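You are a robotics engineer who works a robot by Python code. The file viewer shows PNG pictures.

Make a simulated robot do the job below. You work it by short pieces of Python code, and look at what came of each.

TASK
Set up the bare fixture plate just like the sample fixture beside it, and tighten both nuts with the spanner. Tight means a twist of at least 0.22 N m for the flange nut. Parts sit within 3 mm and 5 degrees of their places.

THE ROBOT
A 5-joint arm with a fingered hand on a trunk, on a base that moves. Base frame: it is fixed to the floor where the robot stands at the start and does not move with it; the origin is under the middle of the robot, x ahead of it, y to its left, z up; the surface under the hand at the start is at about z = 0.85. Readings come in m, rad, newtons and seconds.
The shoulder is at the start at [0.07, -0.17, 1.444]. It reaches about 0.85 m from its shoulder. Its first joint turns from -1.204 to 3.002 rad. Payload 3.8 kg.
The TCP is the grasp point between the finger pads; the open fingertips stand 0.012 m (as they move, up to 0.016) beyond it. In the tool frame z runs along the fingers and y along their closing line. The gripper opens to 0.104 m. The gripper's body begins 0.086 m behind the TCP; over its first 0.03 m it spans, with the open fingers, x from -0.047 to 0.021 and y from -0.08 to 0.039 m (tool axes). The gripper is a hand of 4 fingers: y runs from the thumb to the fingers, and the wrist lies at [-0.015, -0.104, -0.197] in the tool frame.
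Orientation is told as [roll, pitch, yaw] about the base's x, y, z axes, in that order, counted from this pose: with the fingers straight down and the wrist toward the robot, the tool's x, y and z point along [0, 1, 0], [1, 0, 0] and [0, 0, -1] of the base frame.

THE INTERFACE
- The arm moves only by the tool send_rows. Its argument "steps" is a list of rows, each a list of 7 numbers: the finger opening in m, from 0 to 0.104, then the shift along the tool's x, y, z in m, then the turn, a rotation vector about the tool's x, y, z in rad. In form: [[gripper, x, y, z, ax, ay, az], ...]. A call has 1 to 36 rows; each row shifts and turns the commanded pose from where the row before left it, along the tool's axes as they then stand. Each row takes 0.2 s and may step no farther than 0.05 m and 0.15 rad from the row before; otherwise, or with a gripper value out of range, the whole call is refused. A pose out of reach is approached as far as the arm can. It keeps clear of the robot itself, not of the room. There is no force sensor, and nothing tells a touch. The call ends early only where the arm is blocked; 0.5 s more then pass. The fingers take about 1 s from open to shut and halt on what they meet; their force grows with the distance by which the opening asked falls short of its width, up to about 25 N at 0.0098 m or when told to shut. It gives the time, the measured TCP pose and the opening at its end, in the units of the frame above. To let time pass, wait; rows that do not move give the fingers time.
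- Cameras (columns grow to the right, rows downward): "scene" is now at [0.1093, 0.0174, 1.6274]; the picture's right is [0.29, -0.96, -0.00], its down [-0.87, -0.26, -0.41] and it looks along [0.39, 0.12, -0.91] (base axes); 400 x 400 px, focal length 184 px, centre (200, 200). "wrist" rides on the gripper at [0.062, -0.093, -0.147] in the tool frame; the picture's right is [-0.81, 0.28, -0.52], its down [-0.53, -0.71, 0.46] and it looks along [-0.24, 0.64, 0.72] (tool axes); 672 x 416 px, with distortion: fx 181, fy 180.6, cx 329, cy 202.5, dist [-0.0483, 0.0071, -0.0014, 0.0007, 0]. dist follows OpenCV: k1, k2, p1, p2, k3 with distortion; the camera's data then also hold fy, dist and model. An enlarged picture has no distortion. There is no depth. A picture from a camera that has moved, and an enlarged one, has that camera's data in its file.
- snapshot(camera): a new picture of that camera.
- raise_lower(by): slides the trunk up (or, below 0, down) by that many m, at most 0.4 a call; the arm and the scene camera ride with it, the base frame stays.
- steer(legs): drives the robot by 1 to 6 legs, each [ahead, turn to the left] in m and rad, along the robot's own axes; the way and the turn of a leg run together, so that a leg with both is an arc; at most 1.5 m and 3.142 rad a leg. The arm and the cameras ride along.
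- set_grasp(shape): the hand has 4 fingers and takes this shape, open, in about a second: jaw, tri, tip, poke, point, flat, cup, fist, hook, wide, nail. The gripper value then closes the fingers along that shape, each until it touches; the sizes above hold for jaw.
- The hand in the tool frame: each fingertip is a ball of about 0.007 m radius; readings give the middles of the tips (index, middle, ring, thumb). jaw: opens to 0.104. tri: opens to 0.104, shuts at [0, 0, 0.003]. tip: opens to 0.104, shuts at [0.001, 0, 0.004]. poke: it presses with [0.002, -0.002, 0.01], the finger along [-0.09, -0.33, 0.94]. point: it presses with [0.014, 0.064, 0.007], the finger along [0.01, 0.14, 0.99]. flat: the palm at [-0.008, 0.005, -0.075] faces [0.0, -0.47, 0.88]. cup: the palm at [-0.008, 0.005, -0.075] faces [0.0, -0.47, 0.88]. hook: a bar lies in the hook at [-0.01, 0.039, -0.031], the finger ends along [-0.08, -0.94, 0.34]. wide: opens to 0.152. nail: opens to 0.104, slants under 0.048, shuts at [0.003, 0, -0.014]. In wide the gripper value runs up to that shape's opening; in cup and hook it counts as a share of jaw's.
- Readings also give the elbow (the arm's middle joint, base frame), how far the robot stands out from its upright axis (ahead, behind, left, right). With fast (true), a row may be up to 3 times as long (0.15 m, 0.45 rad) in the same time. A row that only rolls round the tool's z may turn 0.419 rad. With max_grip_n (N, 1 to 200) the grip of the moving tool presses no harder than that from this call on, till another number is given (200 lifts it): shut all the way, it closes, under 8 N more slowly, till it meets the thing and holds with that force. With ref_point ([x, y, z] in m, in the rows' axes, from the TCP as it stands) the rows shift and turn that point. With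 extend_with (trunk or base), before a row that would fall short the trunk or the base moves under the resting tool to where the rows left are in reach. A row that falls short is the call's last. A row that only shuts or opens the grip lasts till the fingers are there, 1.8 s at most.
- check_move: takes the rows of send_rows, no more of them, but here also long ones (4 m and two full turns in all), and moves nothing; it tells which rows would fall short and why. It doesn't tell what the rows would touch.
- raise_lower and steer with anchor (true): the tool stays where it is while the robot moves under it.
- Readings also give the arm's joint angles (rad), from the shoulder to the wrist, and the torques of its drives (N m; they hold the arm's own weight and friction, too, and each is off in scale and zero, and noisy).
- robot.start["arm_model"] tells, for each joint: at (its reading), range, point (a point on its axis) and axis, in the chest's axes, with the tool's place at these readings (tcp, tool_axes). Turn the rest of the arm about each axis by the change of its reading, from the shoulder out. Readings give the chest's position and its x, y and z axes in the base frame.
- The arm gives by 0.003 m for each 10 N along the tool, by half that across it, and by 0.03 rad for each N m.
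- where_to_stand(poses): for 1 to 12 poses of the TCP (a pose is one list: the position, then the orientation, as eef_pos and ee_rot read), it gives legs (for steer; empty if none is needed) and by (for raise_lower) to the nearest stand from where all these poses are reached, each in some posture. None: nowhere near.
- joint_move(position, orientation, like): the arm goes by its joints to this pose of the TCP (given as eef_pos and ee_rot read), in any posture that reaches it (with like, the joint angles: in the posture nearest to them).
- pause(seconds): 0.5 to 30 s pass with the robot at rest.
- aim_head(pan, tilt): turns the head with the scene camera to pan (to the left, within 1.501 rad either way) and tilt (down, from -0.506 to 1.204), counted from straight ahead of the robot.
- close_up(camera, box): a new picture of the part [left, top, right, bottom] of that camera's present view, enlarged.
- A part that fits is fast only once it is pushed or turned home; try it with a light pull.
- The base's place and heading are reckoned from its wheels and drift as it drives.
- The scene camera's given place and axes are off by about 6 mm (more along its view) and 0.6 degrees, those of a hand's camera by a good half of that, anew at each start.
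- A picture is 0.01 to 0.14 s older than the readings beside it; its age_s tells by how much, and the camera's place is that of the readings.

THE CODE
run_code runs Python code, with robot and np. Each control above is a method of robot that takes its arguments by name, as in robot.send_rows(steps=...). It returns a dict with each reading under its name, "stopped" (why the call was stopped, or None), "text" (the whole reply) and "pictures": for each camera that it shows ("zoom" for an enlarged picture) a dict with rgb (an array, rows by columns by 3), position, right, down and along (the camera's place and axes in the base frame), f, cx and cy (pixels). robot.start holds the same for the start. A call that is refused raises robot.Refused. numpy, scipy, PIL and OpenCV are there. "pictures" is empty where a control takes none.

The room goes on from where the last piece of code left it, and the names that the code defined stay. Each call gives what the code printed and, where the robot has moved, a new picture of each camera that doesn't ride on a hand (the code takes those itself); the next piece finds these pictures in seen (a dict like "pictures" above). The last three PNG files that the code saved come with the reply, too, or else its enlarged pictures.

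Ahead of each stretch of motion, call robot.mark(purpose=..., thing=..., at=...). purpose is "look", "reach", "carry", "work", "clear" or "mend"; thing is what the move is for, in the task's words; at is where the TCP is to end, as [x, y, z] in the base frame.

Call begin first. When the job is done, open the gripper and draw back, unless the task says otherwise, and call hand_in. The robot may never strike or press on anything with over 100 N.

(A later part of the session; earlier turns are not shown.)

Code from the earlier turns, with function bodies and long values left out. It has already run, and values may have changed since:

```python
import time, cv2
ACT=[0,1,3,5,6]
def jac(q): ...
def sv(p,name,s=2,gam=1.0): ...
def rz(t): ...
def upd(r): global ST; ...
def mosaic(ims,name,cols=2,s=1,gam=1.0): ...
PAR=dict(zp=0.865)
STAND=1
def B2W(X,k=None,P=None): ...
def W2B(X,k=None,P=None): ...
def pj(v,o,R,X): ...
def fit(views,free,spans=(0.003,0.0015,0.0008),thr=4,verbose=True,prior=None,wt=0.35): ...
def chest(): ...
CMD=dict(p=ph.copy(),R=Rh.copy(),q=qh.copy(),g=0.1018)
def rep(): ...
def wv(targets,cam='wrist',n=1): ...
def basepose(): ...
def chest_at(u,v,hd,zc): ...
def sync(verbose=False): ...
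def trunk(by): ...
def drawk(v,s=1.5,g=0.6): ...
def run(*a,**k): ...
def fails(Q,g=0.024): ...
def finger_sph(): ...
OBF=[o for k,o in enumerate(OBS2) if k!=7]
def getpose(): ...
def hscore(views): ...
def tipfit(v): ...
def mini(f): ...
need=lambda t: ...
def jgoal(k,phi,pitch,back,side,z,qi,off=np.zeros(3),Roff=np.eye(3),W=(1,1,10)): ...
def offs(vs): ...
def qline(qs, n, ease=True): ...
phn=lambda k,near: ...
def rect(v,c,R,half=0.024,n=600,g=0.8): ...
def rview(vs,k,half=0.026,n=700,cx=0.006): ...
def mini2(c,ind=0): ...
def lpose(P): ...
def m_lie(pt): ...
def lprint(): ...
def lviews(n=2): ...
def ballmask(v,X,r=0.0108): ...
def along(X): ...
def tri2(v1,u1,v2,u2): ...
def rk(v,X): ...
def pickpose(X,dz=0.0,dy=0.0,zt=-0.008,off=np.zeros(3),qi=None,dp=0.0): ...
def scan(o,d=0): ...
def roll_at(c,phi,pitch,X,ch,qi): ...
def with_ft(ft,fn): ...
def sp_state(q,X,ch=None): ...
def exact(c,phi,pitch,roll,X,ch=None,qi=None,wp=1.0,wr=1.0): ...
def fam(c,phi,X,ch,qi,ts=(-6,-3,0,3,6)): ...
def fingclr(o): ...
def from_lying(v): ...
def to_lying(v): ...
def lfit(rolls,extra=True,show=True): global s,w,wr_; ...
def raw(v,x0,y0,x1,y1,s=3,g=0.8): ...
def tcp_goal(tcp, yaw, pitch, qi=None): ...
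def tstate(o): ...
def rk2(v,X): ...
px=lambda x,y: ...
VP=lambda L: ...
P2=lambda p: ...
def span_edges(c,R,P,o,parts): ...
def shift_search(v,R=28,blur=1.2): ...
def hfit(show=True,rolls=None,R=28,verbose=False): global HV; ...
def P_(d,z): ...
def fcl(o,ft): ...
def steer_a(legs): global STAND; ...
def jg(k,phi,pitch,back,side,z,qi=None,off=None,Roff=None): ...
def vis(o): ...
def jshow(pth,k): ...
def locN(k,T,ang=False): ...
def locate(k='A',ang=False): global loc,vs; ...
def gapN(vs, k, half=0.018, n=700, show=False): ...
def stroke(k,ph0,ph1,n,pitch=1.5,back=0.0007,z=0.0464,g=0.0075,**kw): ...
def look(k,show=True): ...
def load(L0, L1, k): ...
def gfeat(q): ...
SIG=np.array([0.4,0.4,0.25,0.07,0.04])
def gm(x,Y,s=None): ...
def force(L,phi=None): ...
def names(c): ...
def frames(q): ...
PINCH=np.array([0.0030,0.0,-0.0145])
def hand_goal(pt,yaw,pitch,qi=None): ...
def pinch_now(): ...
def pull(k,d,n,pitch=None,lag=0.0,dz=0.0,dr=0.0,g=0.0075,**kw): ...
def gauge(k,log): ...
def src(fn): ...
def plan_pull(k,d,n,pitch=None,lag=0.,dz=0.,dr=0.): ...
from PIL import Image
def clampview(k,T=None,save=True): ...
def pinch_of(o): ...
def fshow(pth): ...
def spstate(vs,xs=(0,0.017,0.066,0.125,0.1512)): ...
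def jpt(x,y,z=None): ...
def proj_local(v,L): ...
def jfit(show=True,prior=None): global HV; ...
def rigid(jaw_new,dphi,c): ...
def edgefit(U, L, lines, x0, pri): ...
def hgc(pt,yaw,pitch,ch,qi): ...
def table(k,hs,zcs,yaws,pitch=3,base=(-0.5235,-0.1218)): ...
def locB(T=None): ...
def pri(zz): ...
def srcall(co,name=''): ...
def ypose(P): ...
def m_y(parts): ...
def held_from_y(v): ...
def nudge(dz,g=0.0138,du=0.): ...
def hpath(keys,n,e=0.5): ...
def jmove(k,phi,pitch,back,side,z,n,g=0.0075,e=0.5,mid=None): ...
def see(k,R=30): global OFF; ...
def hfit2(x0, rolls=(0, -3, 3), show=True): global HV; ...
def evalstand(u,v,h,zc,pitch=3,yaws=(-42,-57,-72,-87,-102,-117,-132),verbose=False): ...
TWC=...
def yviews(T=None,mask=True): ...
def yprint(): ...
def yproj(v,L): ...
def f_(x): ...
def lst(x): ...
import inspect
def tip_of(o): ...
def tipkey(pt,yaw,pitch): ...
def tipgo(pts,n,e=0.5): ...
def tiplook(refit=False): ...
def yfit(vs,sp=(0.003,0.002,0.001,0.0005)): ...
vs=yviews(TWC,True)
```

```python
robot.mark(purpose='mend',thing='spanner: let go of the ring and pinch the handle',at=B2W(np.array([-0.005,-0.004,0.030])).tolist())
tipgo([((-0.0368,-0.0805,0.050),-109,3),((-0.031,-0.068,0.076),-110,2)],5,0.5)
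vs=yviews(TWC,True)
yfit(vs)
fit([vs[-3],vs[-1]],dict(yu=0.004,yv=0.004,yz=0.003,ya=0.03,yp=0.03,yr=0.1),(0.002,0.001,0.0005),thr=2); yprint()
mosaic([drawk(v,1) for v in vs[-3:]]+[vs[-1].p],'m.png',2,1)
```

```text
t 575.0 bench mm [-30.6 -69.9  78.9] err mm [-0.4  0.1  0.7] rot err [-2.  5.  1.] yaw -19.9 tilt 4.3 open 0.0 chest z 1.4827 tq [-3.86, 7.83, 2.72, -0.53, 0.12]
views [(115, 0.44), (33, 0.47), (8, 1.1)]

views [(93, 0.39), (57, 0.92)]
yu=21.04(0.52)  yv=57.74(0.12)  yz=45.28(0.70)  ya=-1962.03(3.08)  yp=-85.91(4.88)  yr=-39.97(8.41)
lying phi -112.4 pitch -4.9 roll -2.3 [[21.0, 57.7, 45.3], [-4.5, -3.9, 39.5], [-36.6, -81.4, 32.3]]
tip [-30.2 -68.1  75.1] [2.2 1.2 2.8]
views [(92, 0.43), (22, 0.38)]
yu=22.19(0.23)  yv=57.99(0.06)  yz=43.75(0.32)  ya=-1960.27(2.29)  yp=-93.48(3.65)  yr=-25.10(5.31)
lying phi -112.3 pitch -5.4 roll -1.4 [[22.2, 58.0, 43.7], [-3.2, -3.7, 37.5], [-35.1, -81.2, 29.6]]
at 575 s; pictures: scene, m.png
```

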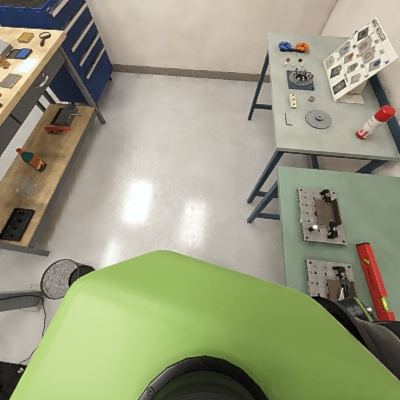

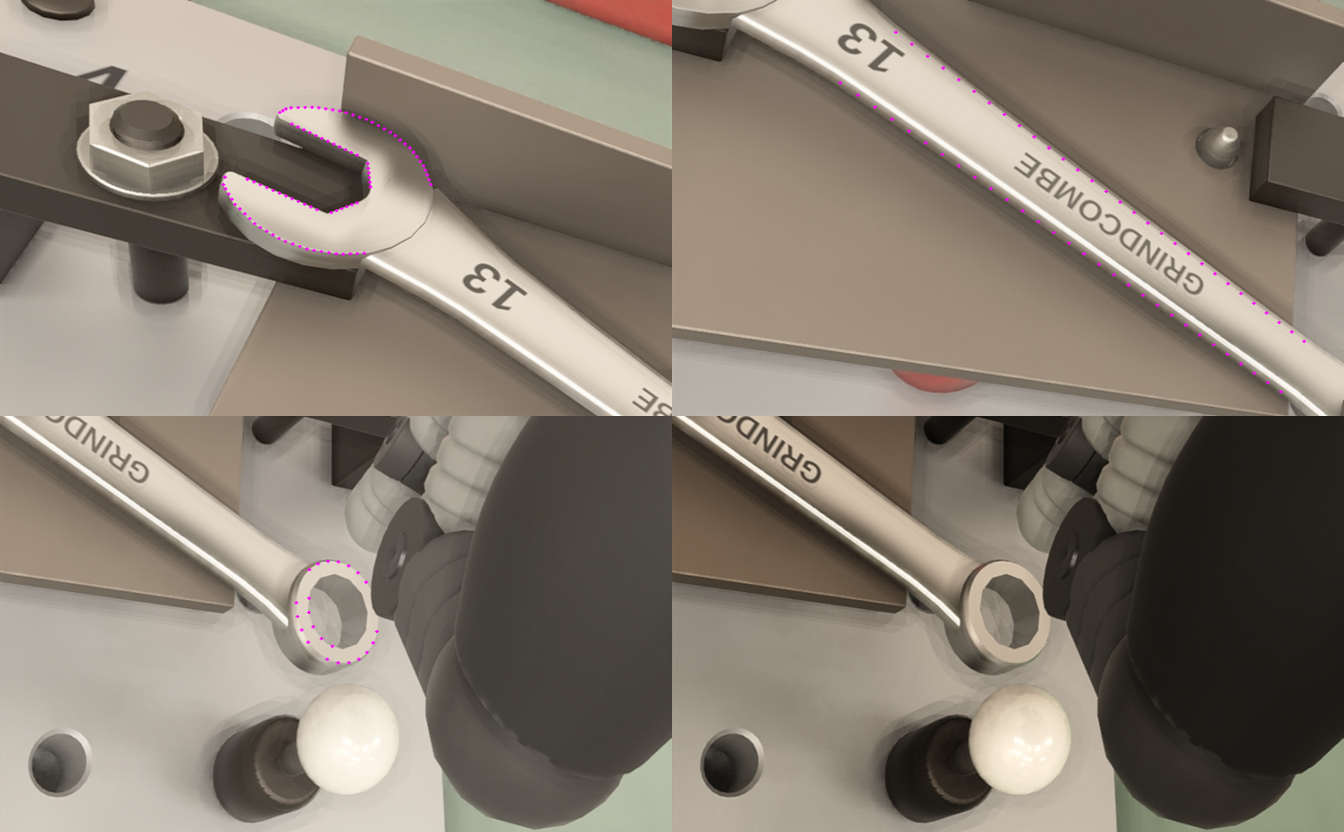

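```python
upd(robot.set_grasp(shape='nail'));sync();rep()
print(CMD['g'])
src(finger_sph)
print(OBF)
c_,Ry_=ypose(PAR)
def inhand(o):
    Rs=rz(-PAR['sa%d'%STAND])@o[1]; p_=W2B(o[0])
    j=Rs.T@(c_-p_); Rh=Rs.T@Ry_
    ax=Rh[:,0]; t=(0.003-j[0])/ax[0]; pp=j+t*ax
    return 'x %.1f y %.1f z %.1f | yaw %.1f pitch %.1f roll %.1f'%(t*1e3,pp[1]*1e3,pp[2]*1e3,np.degrees(np.arctan2(ax[1],-ax[0])),np.degrees(-ax[2]),np.degrees(Rh[2,1]))
for pitch in (-5,-3,-1,1,3):
    o=hand_goal(np.array([-0.0032,-0.0037,0.040]),-112.3,pitch)
    fshow([o]); print('    ',inhand(o))
```

```text
t 575.9 bench mm [-30.3 -70.   79. ] err mm [-0.1  0.1  0.8] rot err [0. 4. 0.] yaw -19.9 tilt 4.3 open 0.0938 chest z 1.4827 tq [-3.34, 6.96, 2.49, -0.46, 0.09]
0.0075
finger_sph : np array|self ST 'fingertips' binary_su call1 =>ft, ft; 0 binary_su ft 3 binary_su =>th, i; np linspace|self 0 1 4 call3 get_iter t swap build_lis swap get_iter for_iter:to L2 =>t, i; t np array|self build_lis (0, 0.017, -0.004) list_exte call1 (*) (+) 0.0072 0.001 t (*) (+) build_tup list_appe jump_back:to L1 end_for pop_top swap =>t; np linspace|self 0 1 6 call3 get_iter t swap build_lis swap get_iter for_iter:to L4 =>t, i; build_lis (0, 0.017, -0.004) list_exte (+) t np array|self build_lis (0, 0.012, -0.022) list_exte call1 (*) (+) 0.009 build_tup list_appe jump_back:to L3 end_for pop_top swap =>t; (+) =>sp; sp np linspace|self 0 1 5 call3 get_iter t swap build_lis swap get_iter for_iter:to L6 =>t, th; t np array|self build_lis (0, -0.024, -0.008) list_exte call1 (*) (+) 0.0085 0.002 t (*) (+) build_tup list_appe jump_back:to L5 end_for pop_top swap =>t; np linspace|self 0 1 4 call3 get_iter t swap build_lis swap get_iter for_iter:to L8 =>t, th; build_lis (0, -0.024, -0.008) list_exte (+) t np array|self build_lis (0, -0.005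, -0.03) list_exte call1 (*) (+) 0.012 build_tup list_appe jump_back:to L7 end_for pop_top swap =>t; (+) (+=) =>sp; sp, i build_lis (0, -0.004, 0.008) list_exte (+) 0.0015 build_tup th build_lis (0, 0.005, 0.009) list_exte (+) 0.0015 build_tup build_lis (-0.009, -0.026) get_iter x y z swap build_lis swap get_iter for_iter:to L12 =>x; ((0.012, -0.036), (0.034, -0.036)) get_iter get_iter for_iter:to L11 unpack_se =>y, z; np array|self x, y z build_lis call1 0.009 build_tup list_appe jump_back:to L10 end_for pop_top jump_back:to L9 end_for pop_top swap =>z; =>y; =>x; (+) (+=) =>sp; np array|self sp get_iter s swap build_lis swap get_iter for_iter:to L14 =>s, s; 0 binary_su list_appe jump_back:to L13 end_for pop_top swap =>s; call1 np array|self sp get_iter s swap build_lis swap get_iter for_iter:to L16 =>s, s; 1 binary_su list_appe jump_back:to L15 end_for pop_top swap =>s; call1 build_tup return_va swap pop_top swap =>t; reraise swap pop_top swap =>t; reraise swap pop_top swap =>t; reraise swap pop_top swap =>t; reraise swap pop_top swap =>z; =>y; =>x; reraise swap pop_top swap =>s; reraise swap pop_top swap =>s; reraise
[([0.016, 0.076, 0], [0.024, 0.084, 0.05]), ([0.016, -0.084, 0], [0.024, -0.076, 0.05]), ([0.038, -0.06, 0], [0.043, 0.06, 0.06]), ([-0.037, -0.061, 0], [0.043, 0.061, 0.031]), ([0.016, 0.036, 0], [0.024, 0.044, 0.038]), ([-0.09, -0.13, -0.02], [0.09, 0.13, 0]), ([0.14, -0.23, -0.02], [0.2, 0.23, 0.03]), ([0.009, -0.112, 0], [0.031, -0.049, 0.04]), ([-0.166, -0.9, -0.05], [0.5, 0.6, -0.02]), ([-0.09, 0.21, -0.02], [0.09, 0.47, 0.06])]
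[-3.2 -3.7 40. ] [-112.3   -5.    -1.3] [-0.555  0.685  1.658 -1.266  2.132] [-5.067  -5.067  22.8553 14.2312]
     x 66.8 y 0.0 z -12.0 | yaw -0.1 pitch -0.4 roll 0.1
[-3.2 -3.7 40. ] [-112.3   -3.    -0.6] [-0.533  0.676  1.651 -1.306  2.095] [-5.1091 -5.1091 23.9245 14.5357]
     x 66.9 y 0.0 z -12.0 | yaw -0.1 pitch -2.4 roll 0.8
[-3.2 -3.7 40. ] [-112.3   -1.     0. ] [-0.51   0.667  1.641 -1.344  2.059] [-5.1701 -5.1701 25.0602 14.8049]
     x 67.0 y -0.0 z -12.0 | yaw -0.1 pitch -4.4 roll 1.5
[-3.2 -3.7 40. ] [-112.3    1.     0.6] [-0.488  0.659  1.631 -1.38   2.022] [-5.248  -5.248  26.2435 15.0337]
     x 67.0 y -0.0 z -12.0 | yaw -0.1 pitch -6.3 roll 2.0
[-3.2 -3.7 40. ] [-112.3    3.     1. ] [-0.467  0.652  1.619 -1.414  1.986] [-5.3419 -5.3419 27.4582 15.2185]
     x 67.1 y -0.1 z -12.0 | yaw -0.2 pitch -8.3 roll 2.5
at 576 s; pictures: scene
```

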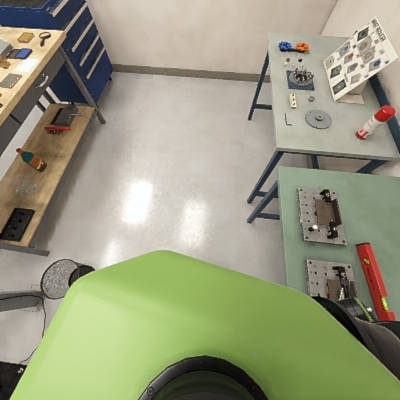

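```python
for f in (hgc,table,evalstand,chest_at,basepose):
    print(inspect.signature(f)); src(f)
```

```text
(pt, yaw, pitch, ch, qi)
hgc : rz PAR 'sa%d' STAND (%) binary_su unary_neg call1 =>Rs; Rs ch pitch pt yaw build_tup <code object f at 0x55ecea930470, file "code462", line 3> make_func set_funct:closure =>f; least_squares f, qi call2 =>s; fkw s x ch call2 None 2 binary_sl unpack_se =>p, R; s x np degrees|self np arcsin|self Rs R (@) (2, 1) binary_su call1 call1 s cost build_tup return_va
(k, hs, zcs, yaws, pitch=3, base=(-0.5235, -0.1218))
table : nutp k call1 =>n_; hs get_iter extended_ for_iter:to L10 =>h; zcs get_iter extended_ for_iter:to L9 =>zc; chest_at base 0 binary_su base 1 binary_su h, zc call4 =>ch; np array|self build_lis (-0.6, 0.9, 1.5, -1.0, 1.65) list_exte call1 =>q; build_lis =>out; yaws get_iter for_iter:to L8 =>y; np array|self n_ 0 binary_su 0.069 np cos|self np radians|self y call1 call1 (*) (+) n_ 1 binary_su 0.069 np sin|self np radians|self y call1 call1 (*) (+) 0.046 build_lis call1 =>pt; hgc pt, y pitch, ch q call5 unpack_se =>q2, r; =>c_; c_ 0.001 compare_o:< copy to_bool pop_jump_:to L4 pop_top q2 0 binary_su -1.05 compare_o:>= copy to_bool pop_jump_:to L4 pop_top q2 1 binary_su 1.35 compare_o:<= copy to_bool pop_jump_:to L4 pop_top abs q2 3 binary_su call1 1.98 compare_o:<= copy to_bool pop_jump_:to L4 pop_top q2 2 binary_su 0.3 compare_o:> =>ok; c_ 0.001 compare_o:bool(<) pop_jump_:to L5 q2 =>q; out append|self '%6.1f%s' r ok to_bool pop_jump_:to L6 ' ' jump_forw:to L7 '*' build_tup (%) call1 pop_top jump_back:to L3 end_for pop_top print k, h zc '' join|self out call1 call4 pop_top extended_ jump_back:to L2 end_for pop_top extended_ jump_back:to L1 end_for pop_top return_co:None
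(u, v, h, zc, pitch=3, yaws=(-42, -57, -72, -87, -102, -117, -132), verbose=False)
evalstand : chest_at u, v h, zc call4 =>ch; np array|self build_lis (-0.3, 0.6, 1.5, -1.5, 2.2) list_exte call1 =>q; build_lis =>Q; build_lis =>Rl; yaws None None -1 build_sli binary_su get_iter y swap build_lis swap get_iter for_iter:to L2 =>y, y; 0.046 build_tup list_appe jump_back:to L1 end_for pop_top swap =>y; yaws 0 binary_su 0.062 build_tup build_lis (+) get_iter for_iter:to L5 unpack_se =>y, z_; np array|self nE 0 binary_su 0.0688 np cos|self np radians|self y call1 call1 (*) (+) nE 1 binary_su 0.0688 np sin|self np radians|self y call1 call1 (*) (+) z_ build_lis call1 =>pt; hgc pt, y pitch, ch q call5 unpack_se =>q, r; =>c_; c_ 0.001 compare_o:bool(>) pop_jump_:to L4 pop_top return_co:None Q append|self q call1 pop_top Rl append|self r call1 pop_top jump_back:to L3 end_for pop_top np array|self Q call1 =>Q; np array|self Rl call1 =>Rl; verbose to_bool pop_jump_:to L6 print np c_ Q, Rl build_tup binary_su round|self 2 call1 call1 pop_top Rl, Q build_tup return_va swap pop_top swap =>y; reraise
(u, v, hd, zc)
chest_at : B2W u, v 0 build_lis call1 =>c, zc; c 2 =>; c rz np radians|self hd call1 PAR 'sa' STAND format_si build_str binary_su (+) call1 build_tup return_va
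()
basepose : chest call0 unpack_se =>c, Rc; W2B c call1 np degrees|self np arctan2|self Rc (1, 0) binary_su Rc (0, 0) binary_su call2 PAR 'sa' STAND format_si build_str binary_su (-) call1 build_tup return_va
at 576 s; pictures: none, as the robot has not moved
```

```python
bu,bv=-0.5248,-0.1218
for h in (79.7,74,70,66,64.5,60):
    for zc in (1.40,1.43,1.455,1.483,1.51):
        ch=chest_at(bu,bv,h,zc)
        out=[]
        for pitch in (-2,1):
            q,r,c=hgc(np.array([-0.0032,-0.0037,0.040]),-112.3,pitch,ch,np.array([-0.5,0.66,1.64,-1.3,2.0]))
            out.append('%5.1f%s'%(r,'*' if c>1e-3 else ' '))
        q2,r2,c=hgc(np.array([0.040,0.010,0.064]),-89,3,ch,np.array([-0.5,0.66,1.64,-1.3,2.0]))
        e=evalstand(bu,bv,h,zc)
        print(h,zc,out,q.round(2),'fl %.1f'%r2,'| E',None if e is None else (e[0][::-1].round(1),e[1][:,0].min().round(2),e[1][:,1].max().round(2)))
```

```text
79.7 1.4 ['  7.4 ', '  8.2 '] [-0.58  0.8   1.92 -1.66  2.12] fl 10.2 | E None
79.7 1.43 ['  4.4 ', '  5.2 '] [-0.55  0.74  1.82 -1.56  2.08] fl 7.1 | E None
79.7 1.455 ['  2.1 ', '  2.9 '] [-0.53  0.7   1.74 -1.48  2.06] fl 4.8 | E (array([-19.6, -14.4, -15.1, -13.1,  -7.1,   0.7,   7.2,  12.9]), np.float64(-1.29), np.float64(1.35))
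79.7 1.483 [' -0.3 ', '  0.6 '] [-0.49  0.66  1.63 -1.38  2.02] fl 2.6 | E (array([-11.8,  -9.2, -10.5,  -9.5,  -6.1,  -1.1,   4.4,   9.9]), np.float64(-1.08), np.float64(1.12))
79.7 1.51 [' -2.4 ', ' -1.6 '] [-0.45  0.62  1.52 -1.29  1.99] fl 0.6 | E (array([-7.7, -5.8, -8.1, -8.1, -6.1, -2.6,  2. ,  7.1]), np.float64(-0.94), np.float64(0.97))
74 1.4 ['  3.4 ', '  3.8 '] [-0.46  0.73  1.91 -1.65  1.95] fl 7.7 | E None
74 1.43 ['  0.8 ', '  1.2 '] [-0.44  0.69  1.82 -1.55  1.92] fl 5.0 | E None
74 1.455 [' -1.3 ', ' -0.8 '] [-0.41  0.65  1.73 -1.47  1.9 ] fl 2.9 | E (array([-13. ,  -8.8, -10. ,  -8.3,  -4. ,   0.8,   4.8,   8.5]), np.float64(-1.15), np.float64(1.31))
74 1.483 [' -3.4 ', ' -2.9 '] [-0.38  0.61  1.62 -1.38  1.87] fl 0.8 | E (array([-6.6, -4.3, -6.6, -6.3, -4.2, -1.1,  2.3,  5.8]), np.float64(-0.96), np.float64(1.09))
74 1.51 [' -5.2 ', ' -4.8 '] [-0.34  0.57  1.51 -1.29  1.84] fl -1.1 | E (array([-3. , -1.3, -4.7, -5.6, -4.8, -2.7, -0. ,  3.3]), np.float64(-0.84), np.float64(0.95))
70 1.4 ['  0.5 ', '  0.7 '] [-0.37  0.68  1.9  -1.65  1.82] fl 5.8 | E None
70 1.43 [' -1.8 ', ' -1.6 '] [-0.35  0.64  1.8  -1.55  1.8 ] fl 3.2 | E None
70 1.455 [' -3.7 ', ' -3.4 '] [-0.33  0.6   1.71 -1.47  1.78] fl 1.3 | E (array([-7.6, -4.4, -6.2, -5.3, -2.6,  0.5,  3.1,  5.5]), np.float64(-1.03), np.float64(1.25))
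70 1.483 [' -5.6 ', ' -5.3 '] [-0.31  0.57  1.61 -1.38  1.76] fl -0.8 | E (array([-2.5, -0.5, -3.7, -4.3, -3.3, -1.4,  0.7,  3. ]), np.float64(-0.87), np.float64(1.05))
70 1.51 [' -7.3 ', ' -7.1 '] [-0.27  0.53  1.49 -1.29  1.73] fl -2.6 | E (array([ 0.7,  2.4, -2.3, -4. , -4.1, -3.1, -1.5,  0.7]), np.float64(-0.76), np.float64(0.92))
66 1.4 [' -2.4 ', ' -2.5 '] [-0.28  0.62  1.88 -1.65  1.7 ] fl 3.6 | E None
66 1.43 [' -4.5 ', ' -4.5 '] [-0.27  0.58  1.78 -1.56  1.68] fl 1.2 | E (array([-9.6, -4. , -5.6, -4. , -0.7,  1.9,  3.5,  4.7]), np.float64(-1.1), np.float64(1.43))
66 1.455 [' -6.1 ', ' -6.2 '] [-0.25  0.55  1.69 -1.48  1.67] fl -0.6 | E (array([-2.2,  0.4, -2.5, -2.7, -1.5, -0. ,  1.2,  2.5]), np.float64(-0.9), np.float64(1.16))
66 1.483 [' -7.8 ', ' -7.9 '] [-0.23  0.52  1.59 -1.39  1.65] fl -2.6 | E (array([ 2. ,  3.8, -0.8, -2.4, -2.5, -1.9, -1. ,  0.2]), np.float64(-0.77), np.float64(1.0))
66 1.51 [' -9.4 ', ' -9.5 '] [-0.2   0.49  1.47 -1.3   1.63] fl -4.3 | E (array([ 4.9,  6.5,  0.3, -2.5, -3.6, -3.6, -3.1, -1.9]), np.float64(-0.67), np.float64(0.88))
64.5 1.4 [' -3.5 ', ' -3.7 '] [-0.25  0.6   1.88 -1.65  1.65] fl 2.7 | E None
64.5 1.43 [' -5.5 ', ' -5.7 '] [-0.24  0.56  1.78 -1.56  1.64] fl 0.4 | E (array([-6.1, -1.7, -3.7, -2.7, -0.3,  1.6,  2.7,  3.5]), np.float64(-1.02), np.float64(1.36))
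64.5 1.455 [' -7.1 ', ' -7.2 '] [-0.22  0.53  1.69 -1.48  1.63] fl -1.4 | E (array([-0.1,  2.3, -1.2, -1.9, -1.2, -0.3,  0.5,  1.4]), np.float64(-0.85), np.float64(1.13))
64.5 1.483 [' -8.7 ', ' -8.9 '] [-0.2   0.5   1.58 -1.39  1.61] fl -3.3 | E (array([ 3.7,  5.5,  0.3, -1.8, -2.3, -2.2, -1.7, -0.8]), np.float64(-0.73), np.float64(0.98))
64.5 1.51 ['-10.2 ', '-10.4 '] [-0.17  0.47  1.46 -1.3   1.59] fl -5.0 | E (array([ 6.6,  8.2,  1.3, -1.9, -3.4, -3.9, -3.7, -2.9]), np.float64(-0.64), np.float64(0.86))
60 1.4 [' -6.9 ', ' -7.4 '] [-0.15  0.52  1.84 -1.66  1.52] fl -0.3 | E None
60 1.43 [' -8.6 ', ' -9.1 '] [-0.15  0.49  1.74 -1.56  1.51] fl -2.4 | E (array([ 2.3,  5. ,  1.3,  0.4,  0.6,  0.6,  0.2, -0.1]), np.float64(-0.83), np.float64(1.19))
60 1.455 [' -9.9 ', '-10.4 '] [-0.14  0.47  1.65 -1.49  1.5 ] fl -4.0 | E (array([ 6.2,  8.2,  2.7,  0.4, -0.6, -1.2, -1.8, -1.9]), np.float64(-0.72), np.float64(1.03))
60 1.483 ['-11.4 ', '-11.8 '] [-0.12  0.44  1.54 -1.4   1.49] fl -5.8 | E (array([ 9.5, 11.2,  3.7,  0.1, -1.9, -3.1, -3.8, -4. ]), np.float64(-0.62), np.float64(0.9))
60 1.51 ['-12.7 ', '-13.2 '] [-0.09  0.42  1.43 -1.31  1.48] fl -7.4 | E (array([12.4, 14.1,  4.4, -0.4, -3.2, -4.8, -5.6, -5.8]), np.float64(-0.54), np.float64(0.8))
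at 576 s; pictures: none, as the robot has not moved
```

```python
robot.mark(purpose='reach',thing='spanner',at=B2W(np.array([-0.003,-0.004,0.026])).tolist())
p=hpath([(np.array([-0.0032,-0.0037,0.095]),-112.3,-1.5)],7)
assert not fails([o[2] for o in p],0.024)[0]
run(p,0.024)
print((np.array(ST['fingertips'])*1e3).round(1))
if ST['fingertips'][0][1]<0.03:
    trunk(-0.027)
    vs=yviews(TWC,True)
    fit([vs[-3],vs[-1]],dict(yu=0.004,yv=0.004,yz=0.003,ya=0.03,yp=0.03,yr=0.1),(0.002,0.001,0.0005),thr=2); yprint()
    w=robot.snapshot(camera='wrist')['pictures']['wrist']
    sv(w,'w.png',2,0.8)
    mosaic([drawk(v,1) for v in vs[-3:]]+[vs[-1].p],'m.png',2,1)
```

```text
t 578.0 bench mm [-4.1 -7.  80.6] err mm [-1.1 -0.4  0.1] rot err [-2.  2. -2.] yaw -22.5 tilt 4.9 open 0.0269 chest z 1.4827 tq [-1.51, 9.15, 2.89, -0.4, 0.11]
[[  1.8  19.1 -13.6]
 [ -8.8  -4.2 -46.8]
 [-24.8  -7.  -55.2]
 [  2.  -22.1 -15.2]]
t 579.0 bench mm [-4.4 -6.7 54.3] err mm [-1.3  0.   0.3] rot err [-1.  0.  2.] yaw -22.2 tilt 4.9 open 0.0253 chest z 1.4575 tq [-0.88, 8.28, 2.41, -0.25, 0.04]
views [(131, 0.37), (40, 0.37), (12, 0.17)]

views [(93, 0.4), (7, 0.39)]
yu=22.22(0.31)  yv=58.27(0.10)  yz=43.84(0.46)  ya=-1961.79(2.43)  yp=-87.79(2.96)  yr=-24.64(6.49)
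lying phi -112.4 pitch -5.0 roll -1.4 [[22.2, 58.3, 43.8], [-3.3, -3.4, 38.0], [-35.3, -80.9, 30.6]]
at 579 s; pictures: scene, w.png, m.png
```

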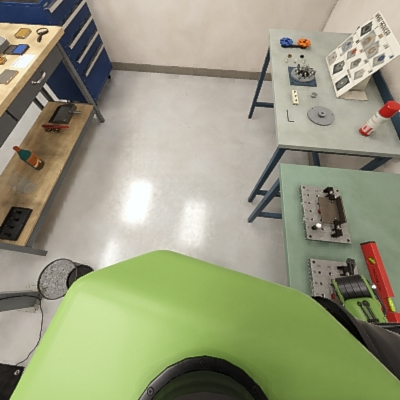

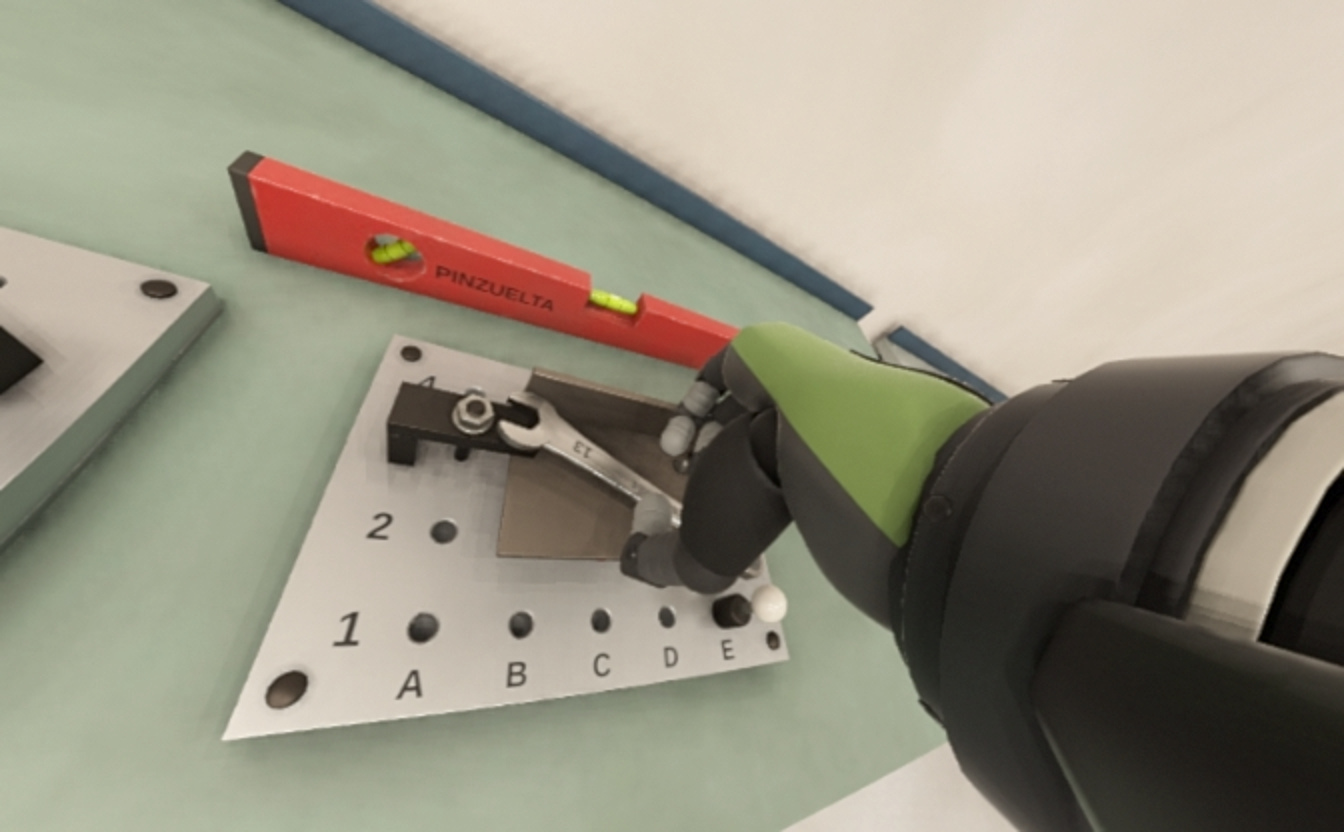

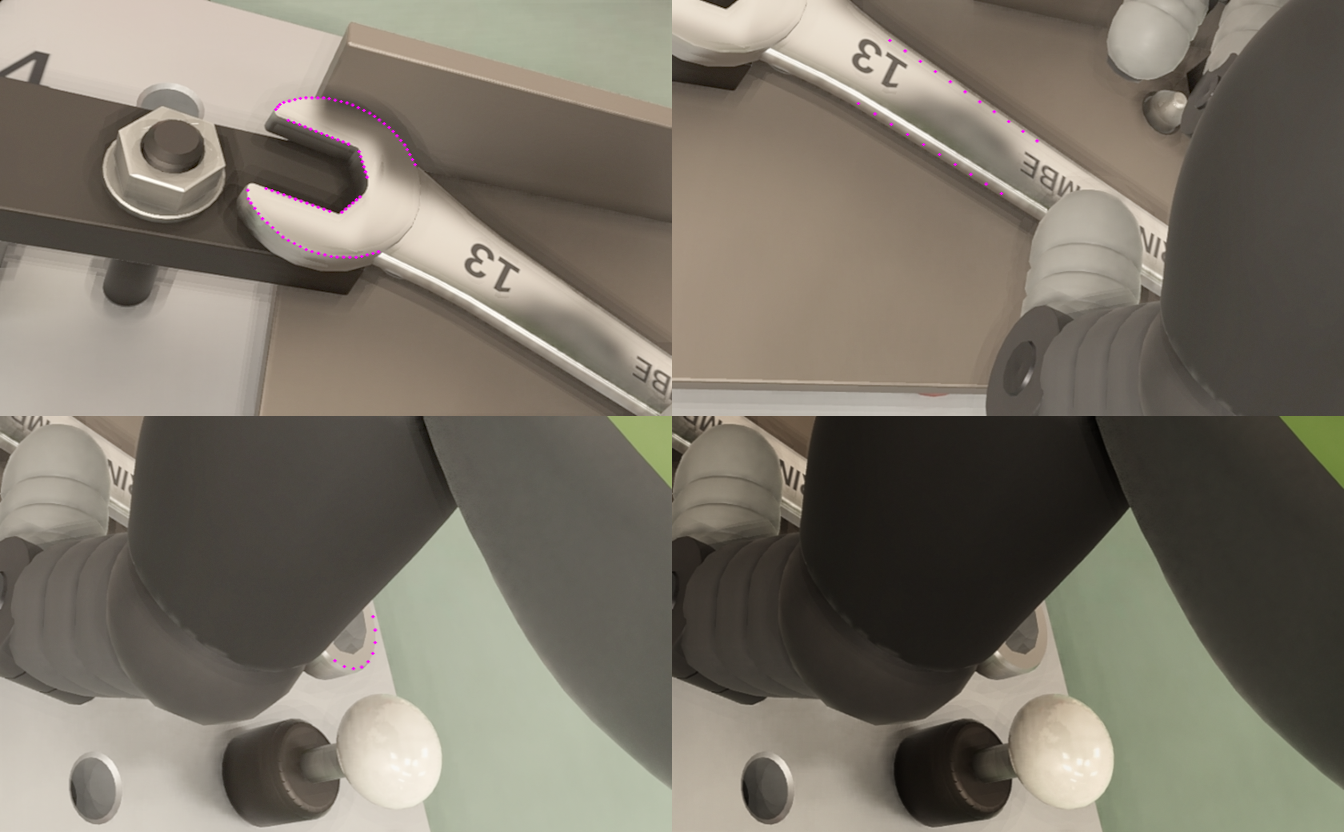

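```python
c_,Ry_=ypose(PAR)
OFF=offs(vs);print(OFF)
src(offs)
print((np.array(ST['fingertips'])*1e3).round(1))
for du in (0,-0.002,-0.004):
  for z in (0.050,0.044,0.040):
    o=hand_goal(np.array([-0.0033+du,-0.0034-du*0.4,z]),-112.4,-1.5)
    fshow([o]); print('    ',inhand(o))
held_from_y(vs[0]);print(getpose())
```

```text
(array([-0.0021,  0.0005, -0.0003]), array([[ 1.    ,  0.0009, -0.0013],
       [-0.0009,  1.    ,  0.0026],
       [ 0.0013, -0.0026,  1.    ]]))
offs : heldpose vs 0 binary_su PAR call2 unpack_se =>cv, Rv; spz CMD 'p' binary_su CMD 'R' binary_su build_lis call1 unpack_se =>cc, Rc; cv, cc (-) Rv, Rc T (@) build_tup return_va
[[  1.8  19.1 -13.6]
 [ -8.8  -4.2 -46.8]
 [-24.8  -7.  -55.2]
 [  2.4 -20.2 -15. ]]
[-3.3 -3.4 50. ] [-112.4   -1.5    2.9] [-0.566  0.728  1.778 -1.459  2.118] [-2.8718  8.2215 30.6736 -1.3163]
     x 66.7 y -0.6 z -2.5 | yaw -0.2 pitch -3.5 roll 4.3
[-3.3 -3.4 44. ] [-112.4   -1.5    2.4] [-0.559  0.718  1.757 -1.438  2.11 ] [-5.7148  2.3621 27.407  -6.1501]
     x 66.8 y -0.2 z -8.5 | yaw -0.2 pitch -3.5 roll 3.8
[-3.3 -3.4 40. ] [-112.4   -1.5    2. ] [-0.554  0.711  1.742 -1.424  2.105] [-6.6944 -1.5451 25.7022 -9.9561]
     x 66.9 y -0.0 z -12.5 | yaw -0.2 pitch -3.5 roll 3.4
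[-5.3 -2.6 50. ] [-112.4   -1.5    2.7] [-0.566  0.725  1.782 -1.462  2.116] [-1.3385  8.2709 31.3082 -1.7137]
     x 66.7 y 1.6 z -2.4 | yaw -0.2 pitch -3.5 roll 4.1
[-5.3 -2.6 44. ] [-112.4   -1.5    2.2] [-0.558  0.715  1.761 -1.441  2.109] [-4.1019  2.4111 28.1051 -7.3952]
     x 66.9 y 1.9 z -8.4 | yaw -0.2 pitch -3.5 roll 3.6
[-5.3 -2.6 40. ] [-112.4   -1.5    1.8] [-0.553  0.708  1.746 -1.427  2.103] [-5.8269 -1.4964 26.4395 -9.7619]
     x 67.0 y 2.1 z -12.4 | yaw -0.2 pitch -3.5 roll 3.2
[-7.3 -1.8 50. ] [-112.4   -1.5    2.5] [-0.565  0.721  1.787 -1.465  2.115] [ 0.3554  8.3206 32.0379 -1.5804]
     x 66.7 y 3.8 z -2.3 | yaw -0.2 pitch -3.5 roll 4.0
[-7.3 -1.8 44. ] [-112.4   -1.5    2. ] [-0.558  0.711  1.765 -1.444  2.107] [-2.308   2.4604 28.9043 -7.3438]
     x 66.9 y 4.1 z -8.3 | yaw -0.2 pitch -3.5 roll 3.4
[-7.3 -1.8 40. ] [-112.4   -1.5    1.7] [-0.553  0.705  1.751 -1.43   2.102] [ -4.2756  -1.4473  27.2809 -10.2121]
     x 67.0 y 4.3 z -12.3 | yaw -0.2 pitch -3.5 roll 3.1
[-0.001  -0.0006  0.0162  0.4005  3.6591  6.2059]
at 579 s; pictures: none, as the robot has not moved
```

```python
pn=pinch_now()
ss=wv([(pn+[0.015,-0.005,0.015],0.05,['sholes'])],'scene')
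ww=wv([(pn+[0.025,-0.01,0.015],0.035,['sholes'])],'wrist')
def drawsph(v,s=2,g=0.6,C=None,r=None):
    a=255*(np.clip(np.asarray(v.p['rgb'],np.float32),0,255)/255)**g
    im=np.ascontiguousarray(np.clip(cv2.resize(a,None,fx=s,fy=s,interpolation=cv2.INTER_CUBIC),0,255).astype(np.uint8))
    o,R=v.camb(PAR); p_,R_=v.toolb(PAR) if v.cam=='wrist' else ww[0].toolb(PAR)
    if C is None: C,r=finger_sph(); C=C[:10];r=r[:10]
    X=p_+C@R_.T
    U=pj(v,o,R,X)
    for x,u,rr in zip(X,U,r):
        cv2.circle(im,(int(u[0]*s),int(u[1]*s)),int(s*v.p['f']*rr/np.linalg.norm(x-o)),(255,0,255),1,cv2.LINE_AA)
    return im
try:
    Image.fromarray(drawsph(ww[0])).save('w.png'); Image.fromarray(drawsph(ss[0],2.5)).save('s.png')
except Exception as e:
    print(e, vars(ww[0]).keys())
```

```text
at 579 s; pictures: w.png, s.png
```

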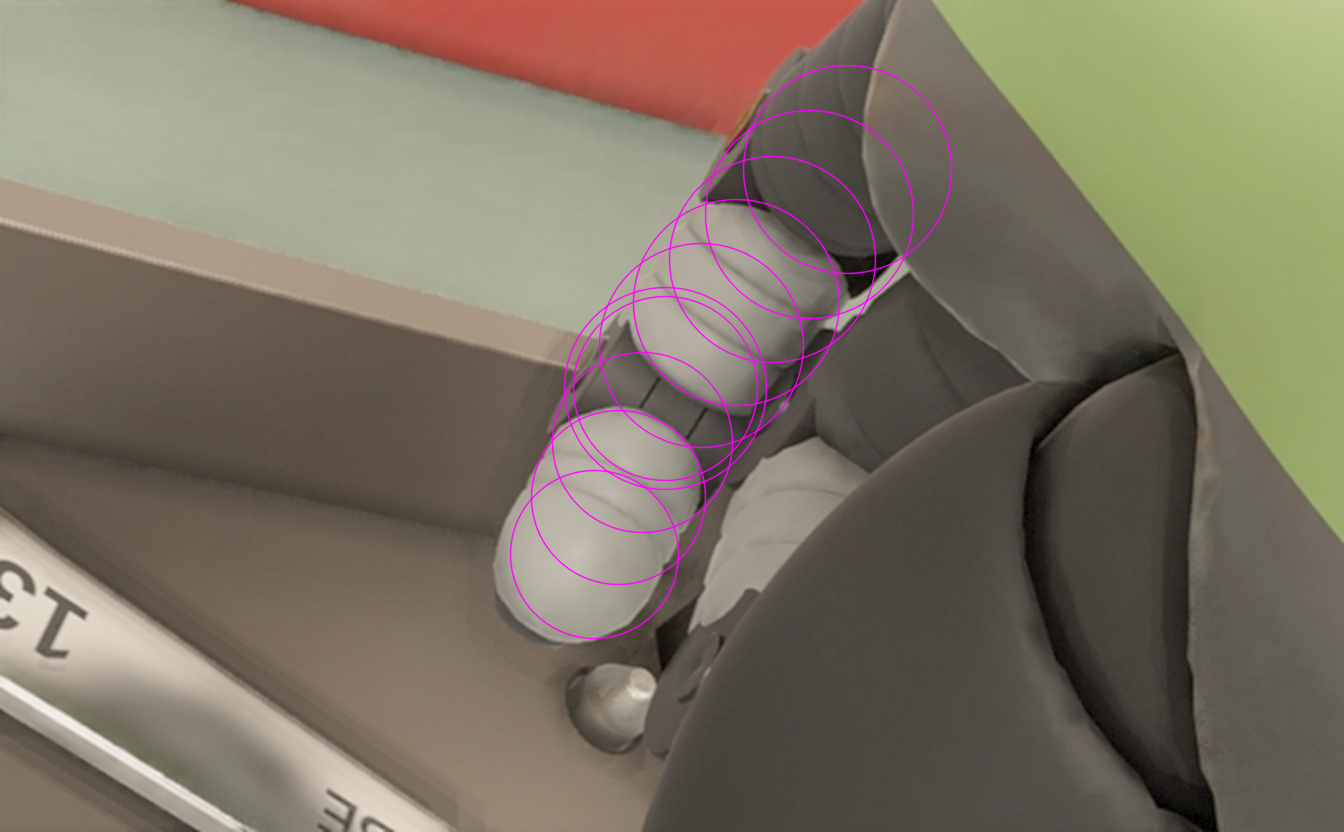

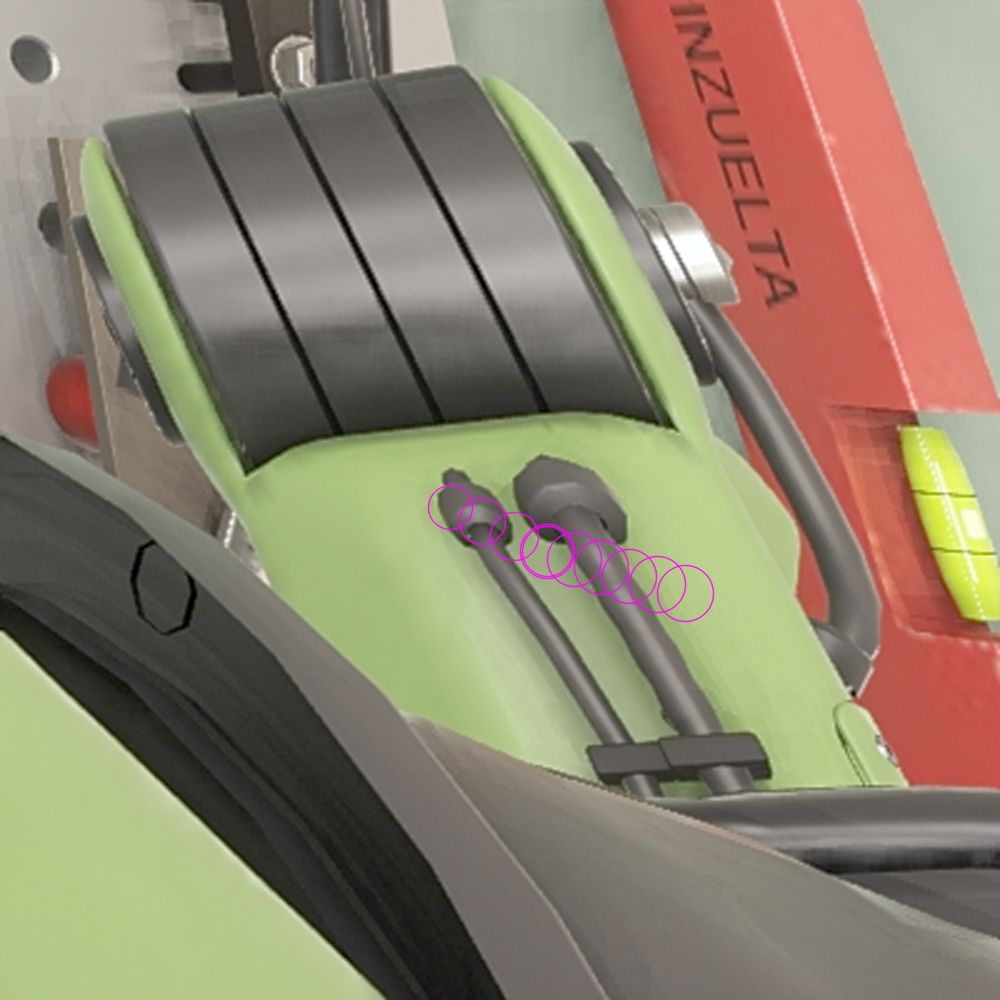

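```python
src(force)
def plook(save=True):
    global vs,c_,Ry_
    vs=yviews(TWC,True)
    fit([vs[-3],vs[-1]],dict(yu=0.003,yv=0.003,yz=0.002,ya=0.02,yp=0.01,yr=0.05),(0.002,0.001,0.0005),thr=2); yprint()
    c_,Ry_=ypose(PAR)
    p_,R_=vs[0].toolb(PAR)
    o=[B2W(p_),rz(PAR['sa%d'%STAND])@R_]
    print('pinch vis',((p_+R_@PINCH)*1e3).round(1),'cmd',(pinch_now()*1e3).round(1),inhand(o),'clr',np.round(fingclr(o),1))
    print((np.array(ST['fingertips'])[[0,3]]*1e3).round(1).tolist())
    if save:
        pn=pinch_now()
        ww=wv([(pn+[0.012,-0.005,0.006],0.035,['sholes'])],'wrist')
        mosaic([drawk(vs[-3],1),drawk(vs[-1],1),drawsph(ww[0],1)],'m.png',2,1)
p=hpath([(np.array([-0.0032,-0.0034,0.047]),-112.4,-1.5)],6)
assert not fails([o[2] for o in p],0.018)[0]
run(p,0.018)
plook()
```

```text
force : np array|self L 'joint angles' binary_su call1 ACT binary_su =>q; np array|self L 'joint torques' binary_su call1 ACT binary_su gm GX gfeat q call1 call2 (-) =>dt; jac q call1 unpack_se =>p, R; =>J; chest call0 unpack_se =>c, Rc; rz PAR 'sa%d' STAND (%) binary_su unary_neg call1 Rc (@) =>Rb_; R np array|self build_lis (0.003, 0.006, -0.0145) list_exte call1 (@) =>r, J; None 3 binary_sl np cross|self J 3 None binary_sl T r call2 T (+) =>Jp; Rb_ T rz np radians|self phi call1 call1 build_lis (0, 1, 0) list_exte (@) (@) =>t, Jp; T t (@) unary_neg 1 GX 20 25 binary_sl (+) (*) =>col; 1 SIG 2 (**) (/) =>W; col, W (*) dt (@) col, W (*) col (@) (/) 1 np sqrt|self col, W (*) col (@) call1 (/) dt build_tup return_va
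t 580.7 bench mm [-3.7 -6.4 36.4] err mm [-0.1 -0.3  3.9] rot err [ 1. -7. -3.] yaw -22.6 tilt 3.4 open 0.0173 chest z 1.4576 tq [-1.82, 9.75, 1.91, -0.3, 0.09]
views [(127, 0.41), (38, 0.54), (11, 0.19)]

views [(93, 0.45), (19, 0.44)]
yu=22.13(0.25)  yv=58.26(0.09)  yz=43.95(0.35)  ya=-1959.99(1.85)  yp=-88.84(2.24)  yr=-26.70(5.03)
lying phi -112.3 pitch -5.1 roll -1.5 [[22.1, 58.3, 44.0], [-3.3, -3.5, 38.0], [-35.2, -81.0, 30.5]]
pinch vis [-4.6 -2.7 50.2] cmd [-3.  -3.3 46.8] x 66.4 y 0.8 z -2.3 | yaw -0.0 pitch -3.5 roll 4.7 clr [ 2.1  8.6 31.4 -0.1]
[[2.7, 14.6, -14.5], [3.6, -16.7, -15.0]]
at 581 s; pictures: scene, m.png
```

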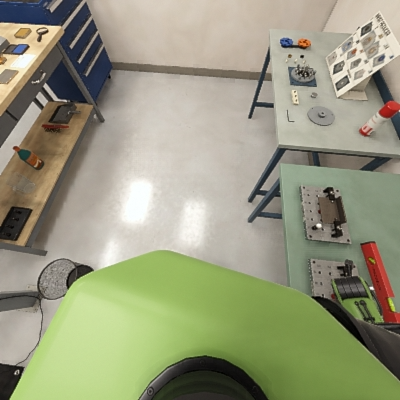

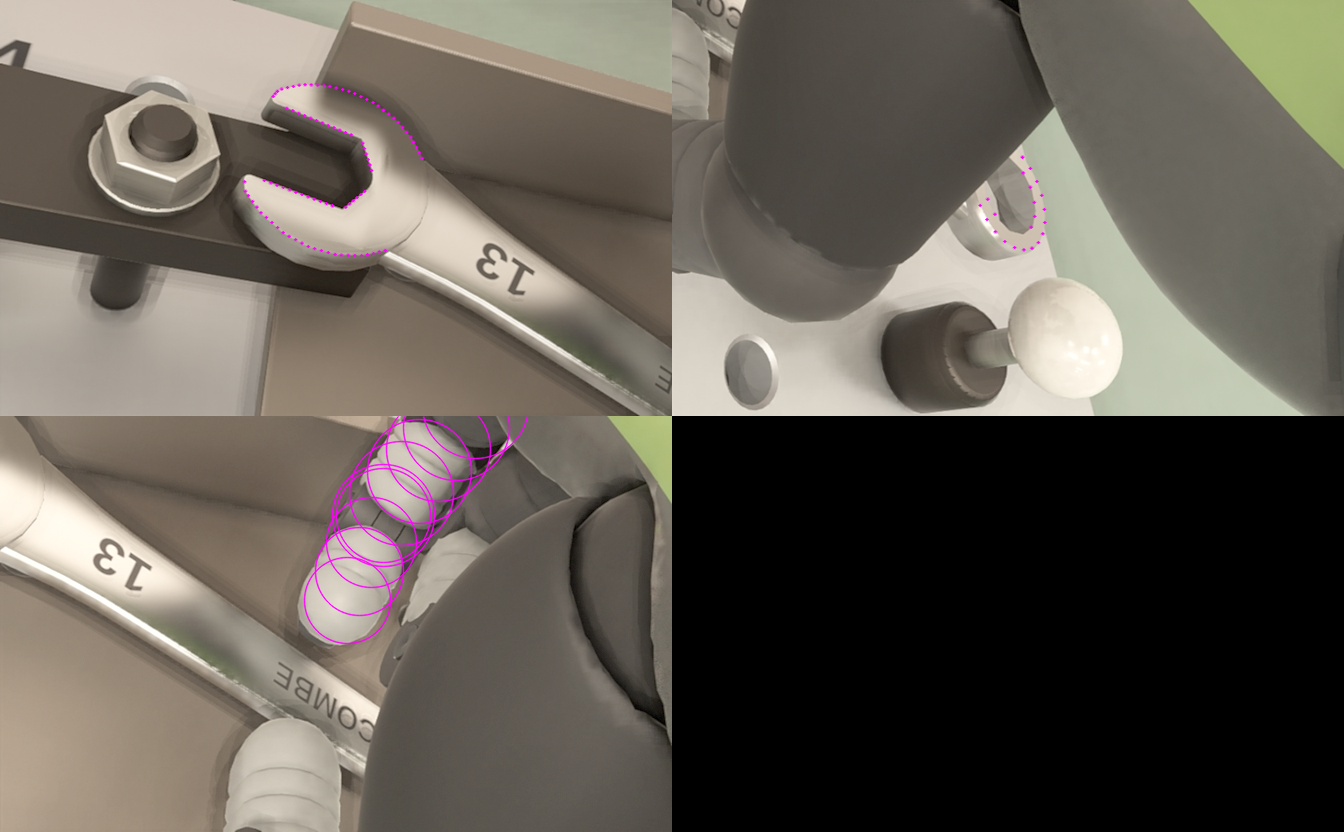

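```python
print([k for k in ST.keys()])
f_,s_,dt=force(ST,-112.4) if 'joint angles' in ST else (None,None,None)
print(f_,s_,dt,SIG)
q=np.array(ST['joint angles'])[ACT]; print(q-CMD['q'])
p__,R__,J=jac(q); cch,Rc=chest(); Rb_=rz(-PAR['sa%d'%STAND])@Rc
r=R__@np.array([0.003,0.04,-0.03]); Jp=J[:3]+np.cross(J[3:].T,r).T
print('torque per N along u,v,z',(-(Rb_@Jp)).round(3))
print('dq->', (Rb_@Jp*(q-CMD['q'])*1e3).round(1))
```

```text
['stopped', 'time', 'eef_pos', 'ee_rot', 'opening', 'shape', 'fingertips', 'joint angles', 'joint torques', 'elbow', "joints allow a turn about the tool's z of", 'trunk travel left (down, up)', 'robot x, y, heading', 'stands out', 'chest position', 'chest axes', 'head pan, tilt']
-1.2464392618819167 0.4670022594940401 [-0.549   1.1516 -0.7407  0.0301  0.0251] [0.4  0.4  0.25 0.07 0.04]
[-0.0049  0.0046  0.0122 -0.0115  0.0083]
torque per N along u,v,z [[-0.093 -0.401  0.183  0.013 -0.007]
 [-0.515 -0.124 -0.333 -0.211  0.019]
 [-0.13  -0.305 -0.131  0.063 -0.011]]
dq-> [[-0.5  1.9 -2.2  0.2  0.1]
 [-2.5  0.6  4.1 -2.4 -0.2]
 [-0.6  1.4  1.6  0.7  0.1]]
at 581 s; pictures: none, as the robot has not moved
```

```python
def ftest():
    f_,s_,dt=force(ST,-112.4)
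    q=np.array(ST['joint angles'])[ACT]
    p__,R__,J=jac(q); cch,Rc=chest(); Rb_=rz(-PAR['sa%d'%STAND])@Rc
    r=R__@np.array([0.003,0.03,-0.02]); Jp=J[:3]+np.cross(J[3:].T,r).T
    A=-(Rb_@Jp).T
    F=np.linalg.lstsq(A/SIG[:,None],dt/SIG,rcond=None)[0]
    print('dt',dt.round(2),'F',F.round(1),'dq',(q-CMD['q']).round(4))
p=hpath([(np.array([-0.0032,-0.0034,0.0435]),-112.4,-1.5)],2)
run(p,0.018)
ftest();plook()
```

```text
t 581.5 bench mm [-3.7 -6.3 36.2] err mm [-0.  -0.3  7.2] rot err [  1. -11.  -5.] yaw -22.7 tilt 3.4 open 0.0173 chest z 1.4573 tq [-1.93, 9.98, 0.64, -0.31, 0.1]
dt [-0.67  1.37 -2.01  0.02  0.04] F [-6.5  0.7  4.6] dq [-0.0061  0.0054  0.0208 -0.0238  0.0076]
views [(126, 0.41), (39, 0.67), (12, 0.11)]

views [(92, 0.39), (20, 0.42)]
yu=22.00(0.24)  yv=58.28(0.09)  yz=44.06(0.34)  ya=-1957.73(1.78)  yp=-89.29(2.20)  yr=-26.87(4.86)
lying phi -112.2 pitch -5.1 roll -1.5 [[22.0, 58.3, 44.1], [-3.3, -3.5, 38.1], [-35.0, -81.1, 30.6]]
pinch vis [-4.5 -2.5 50.1] cmd [-3.2 -3.4 43.7] x 66.2 y 0.8 z -2.5 | yaw 0.2 pitch -3.5 roll 4.8 clr [ 0.5  8.4 31.5 -0.2]
[[2.5, 15.8, -13.3], [3.6, -16.7, -15.0]]
at 582 s; pictures: scene, m.png
```

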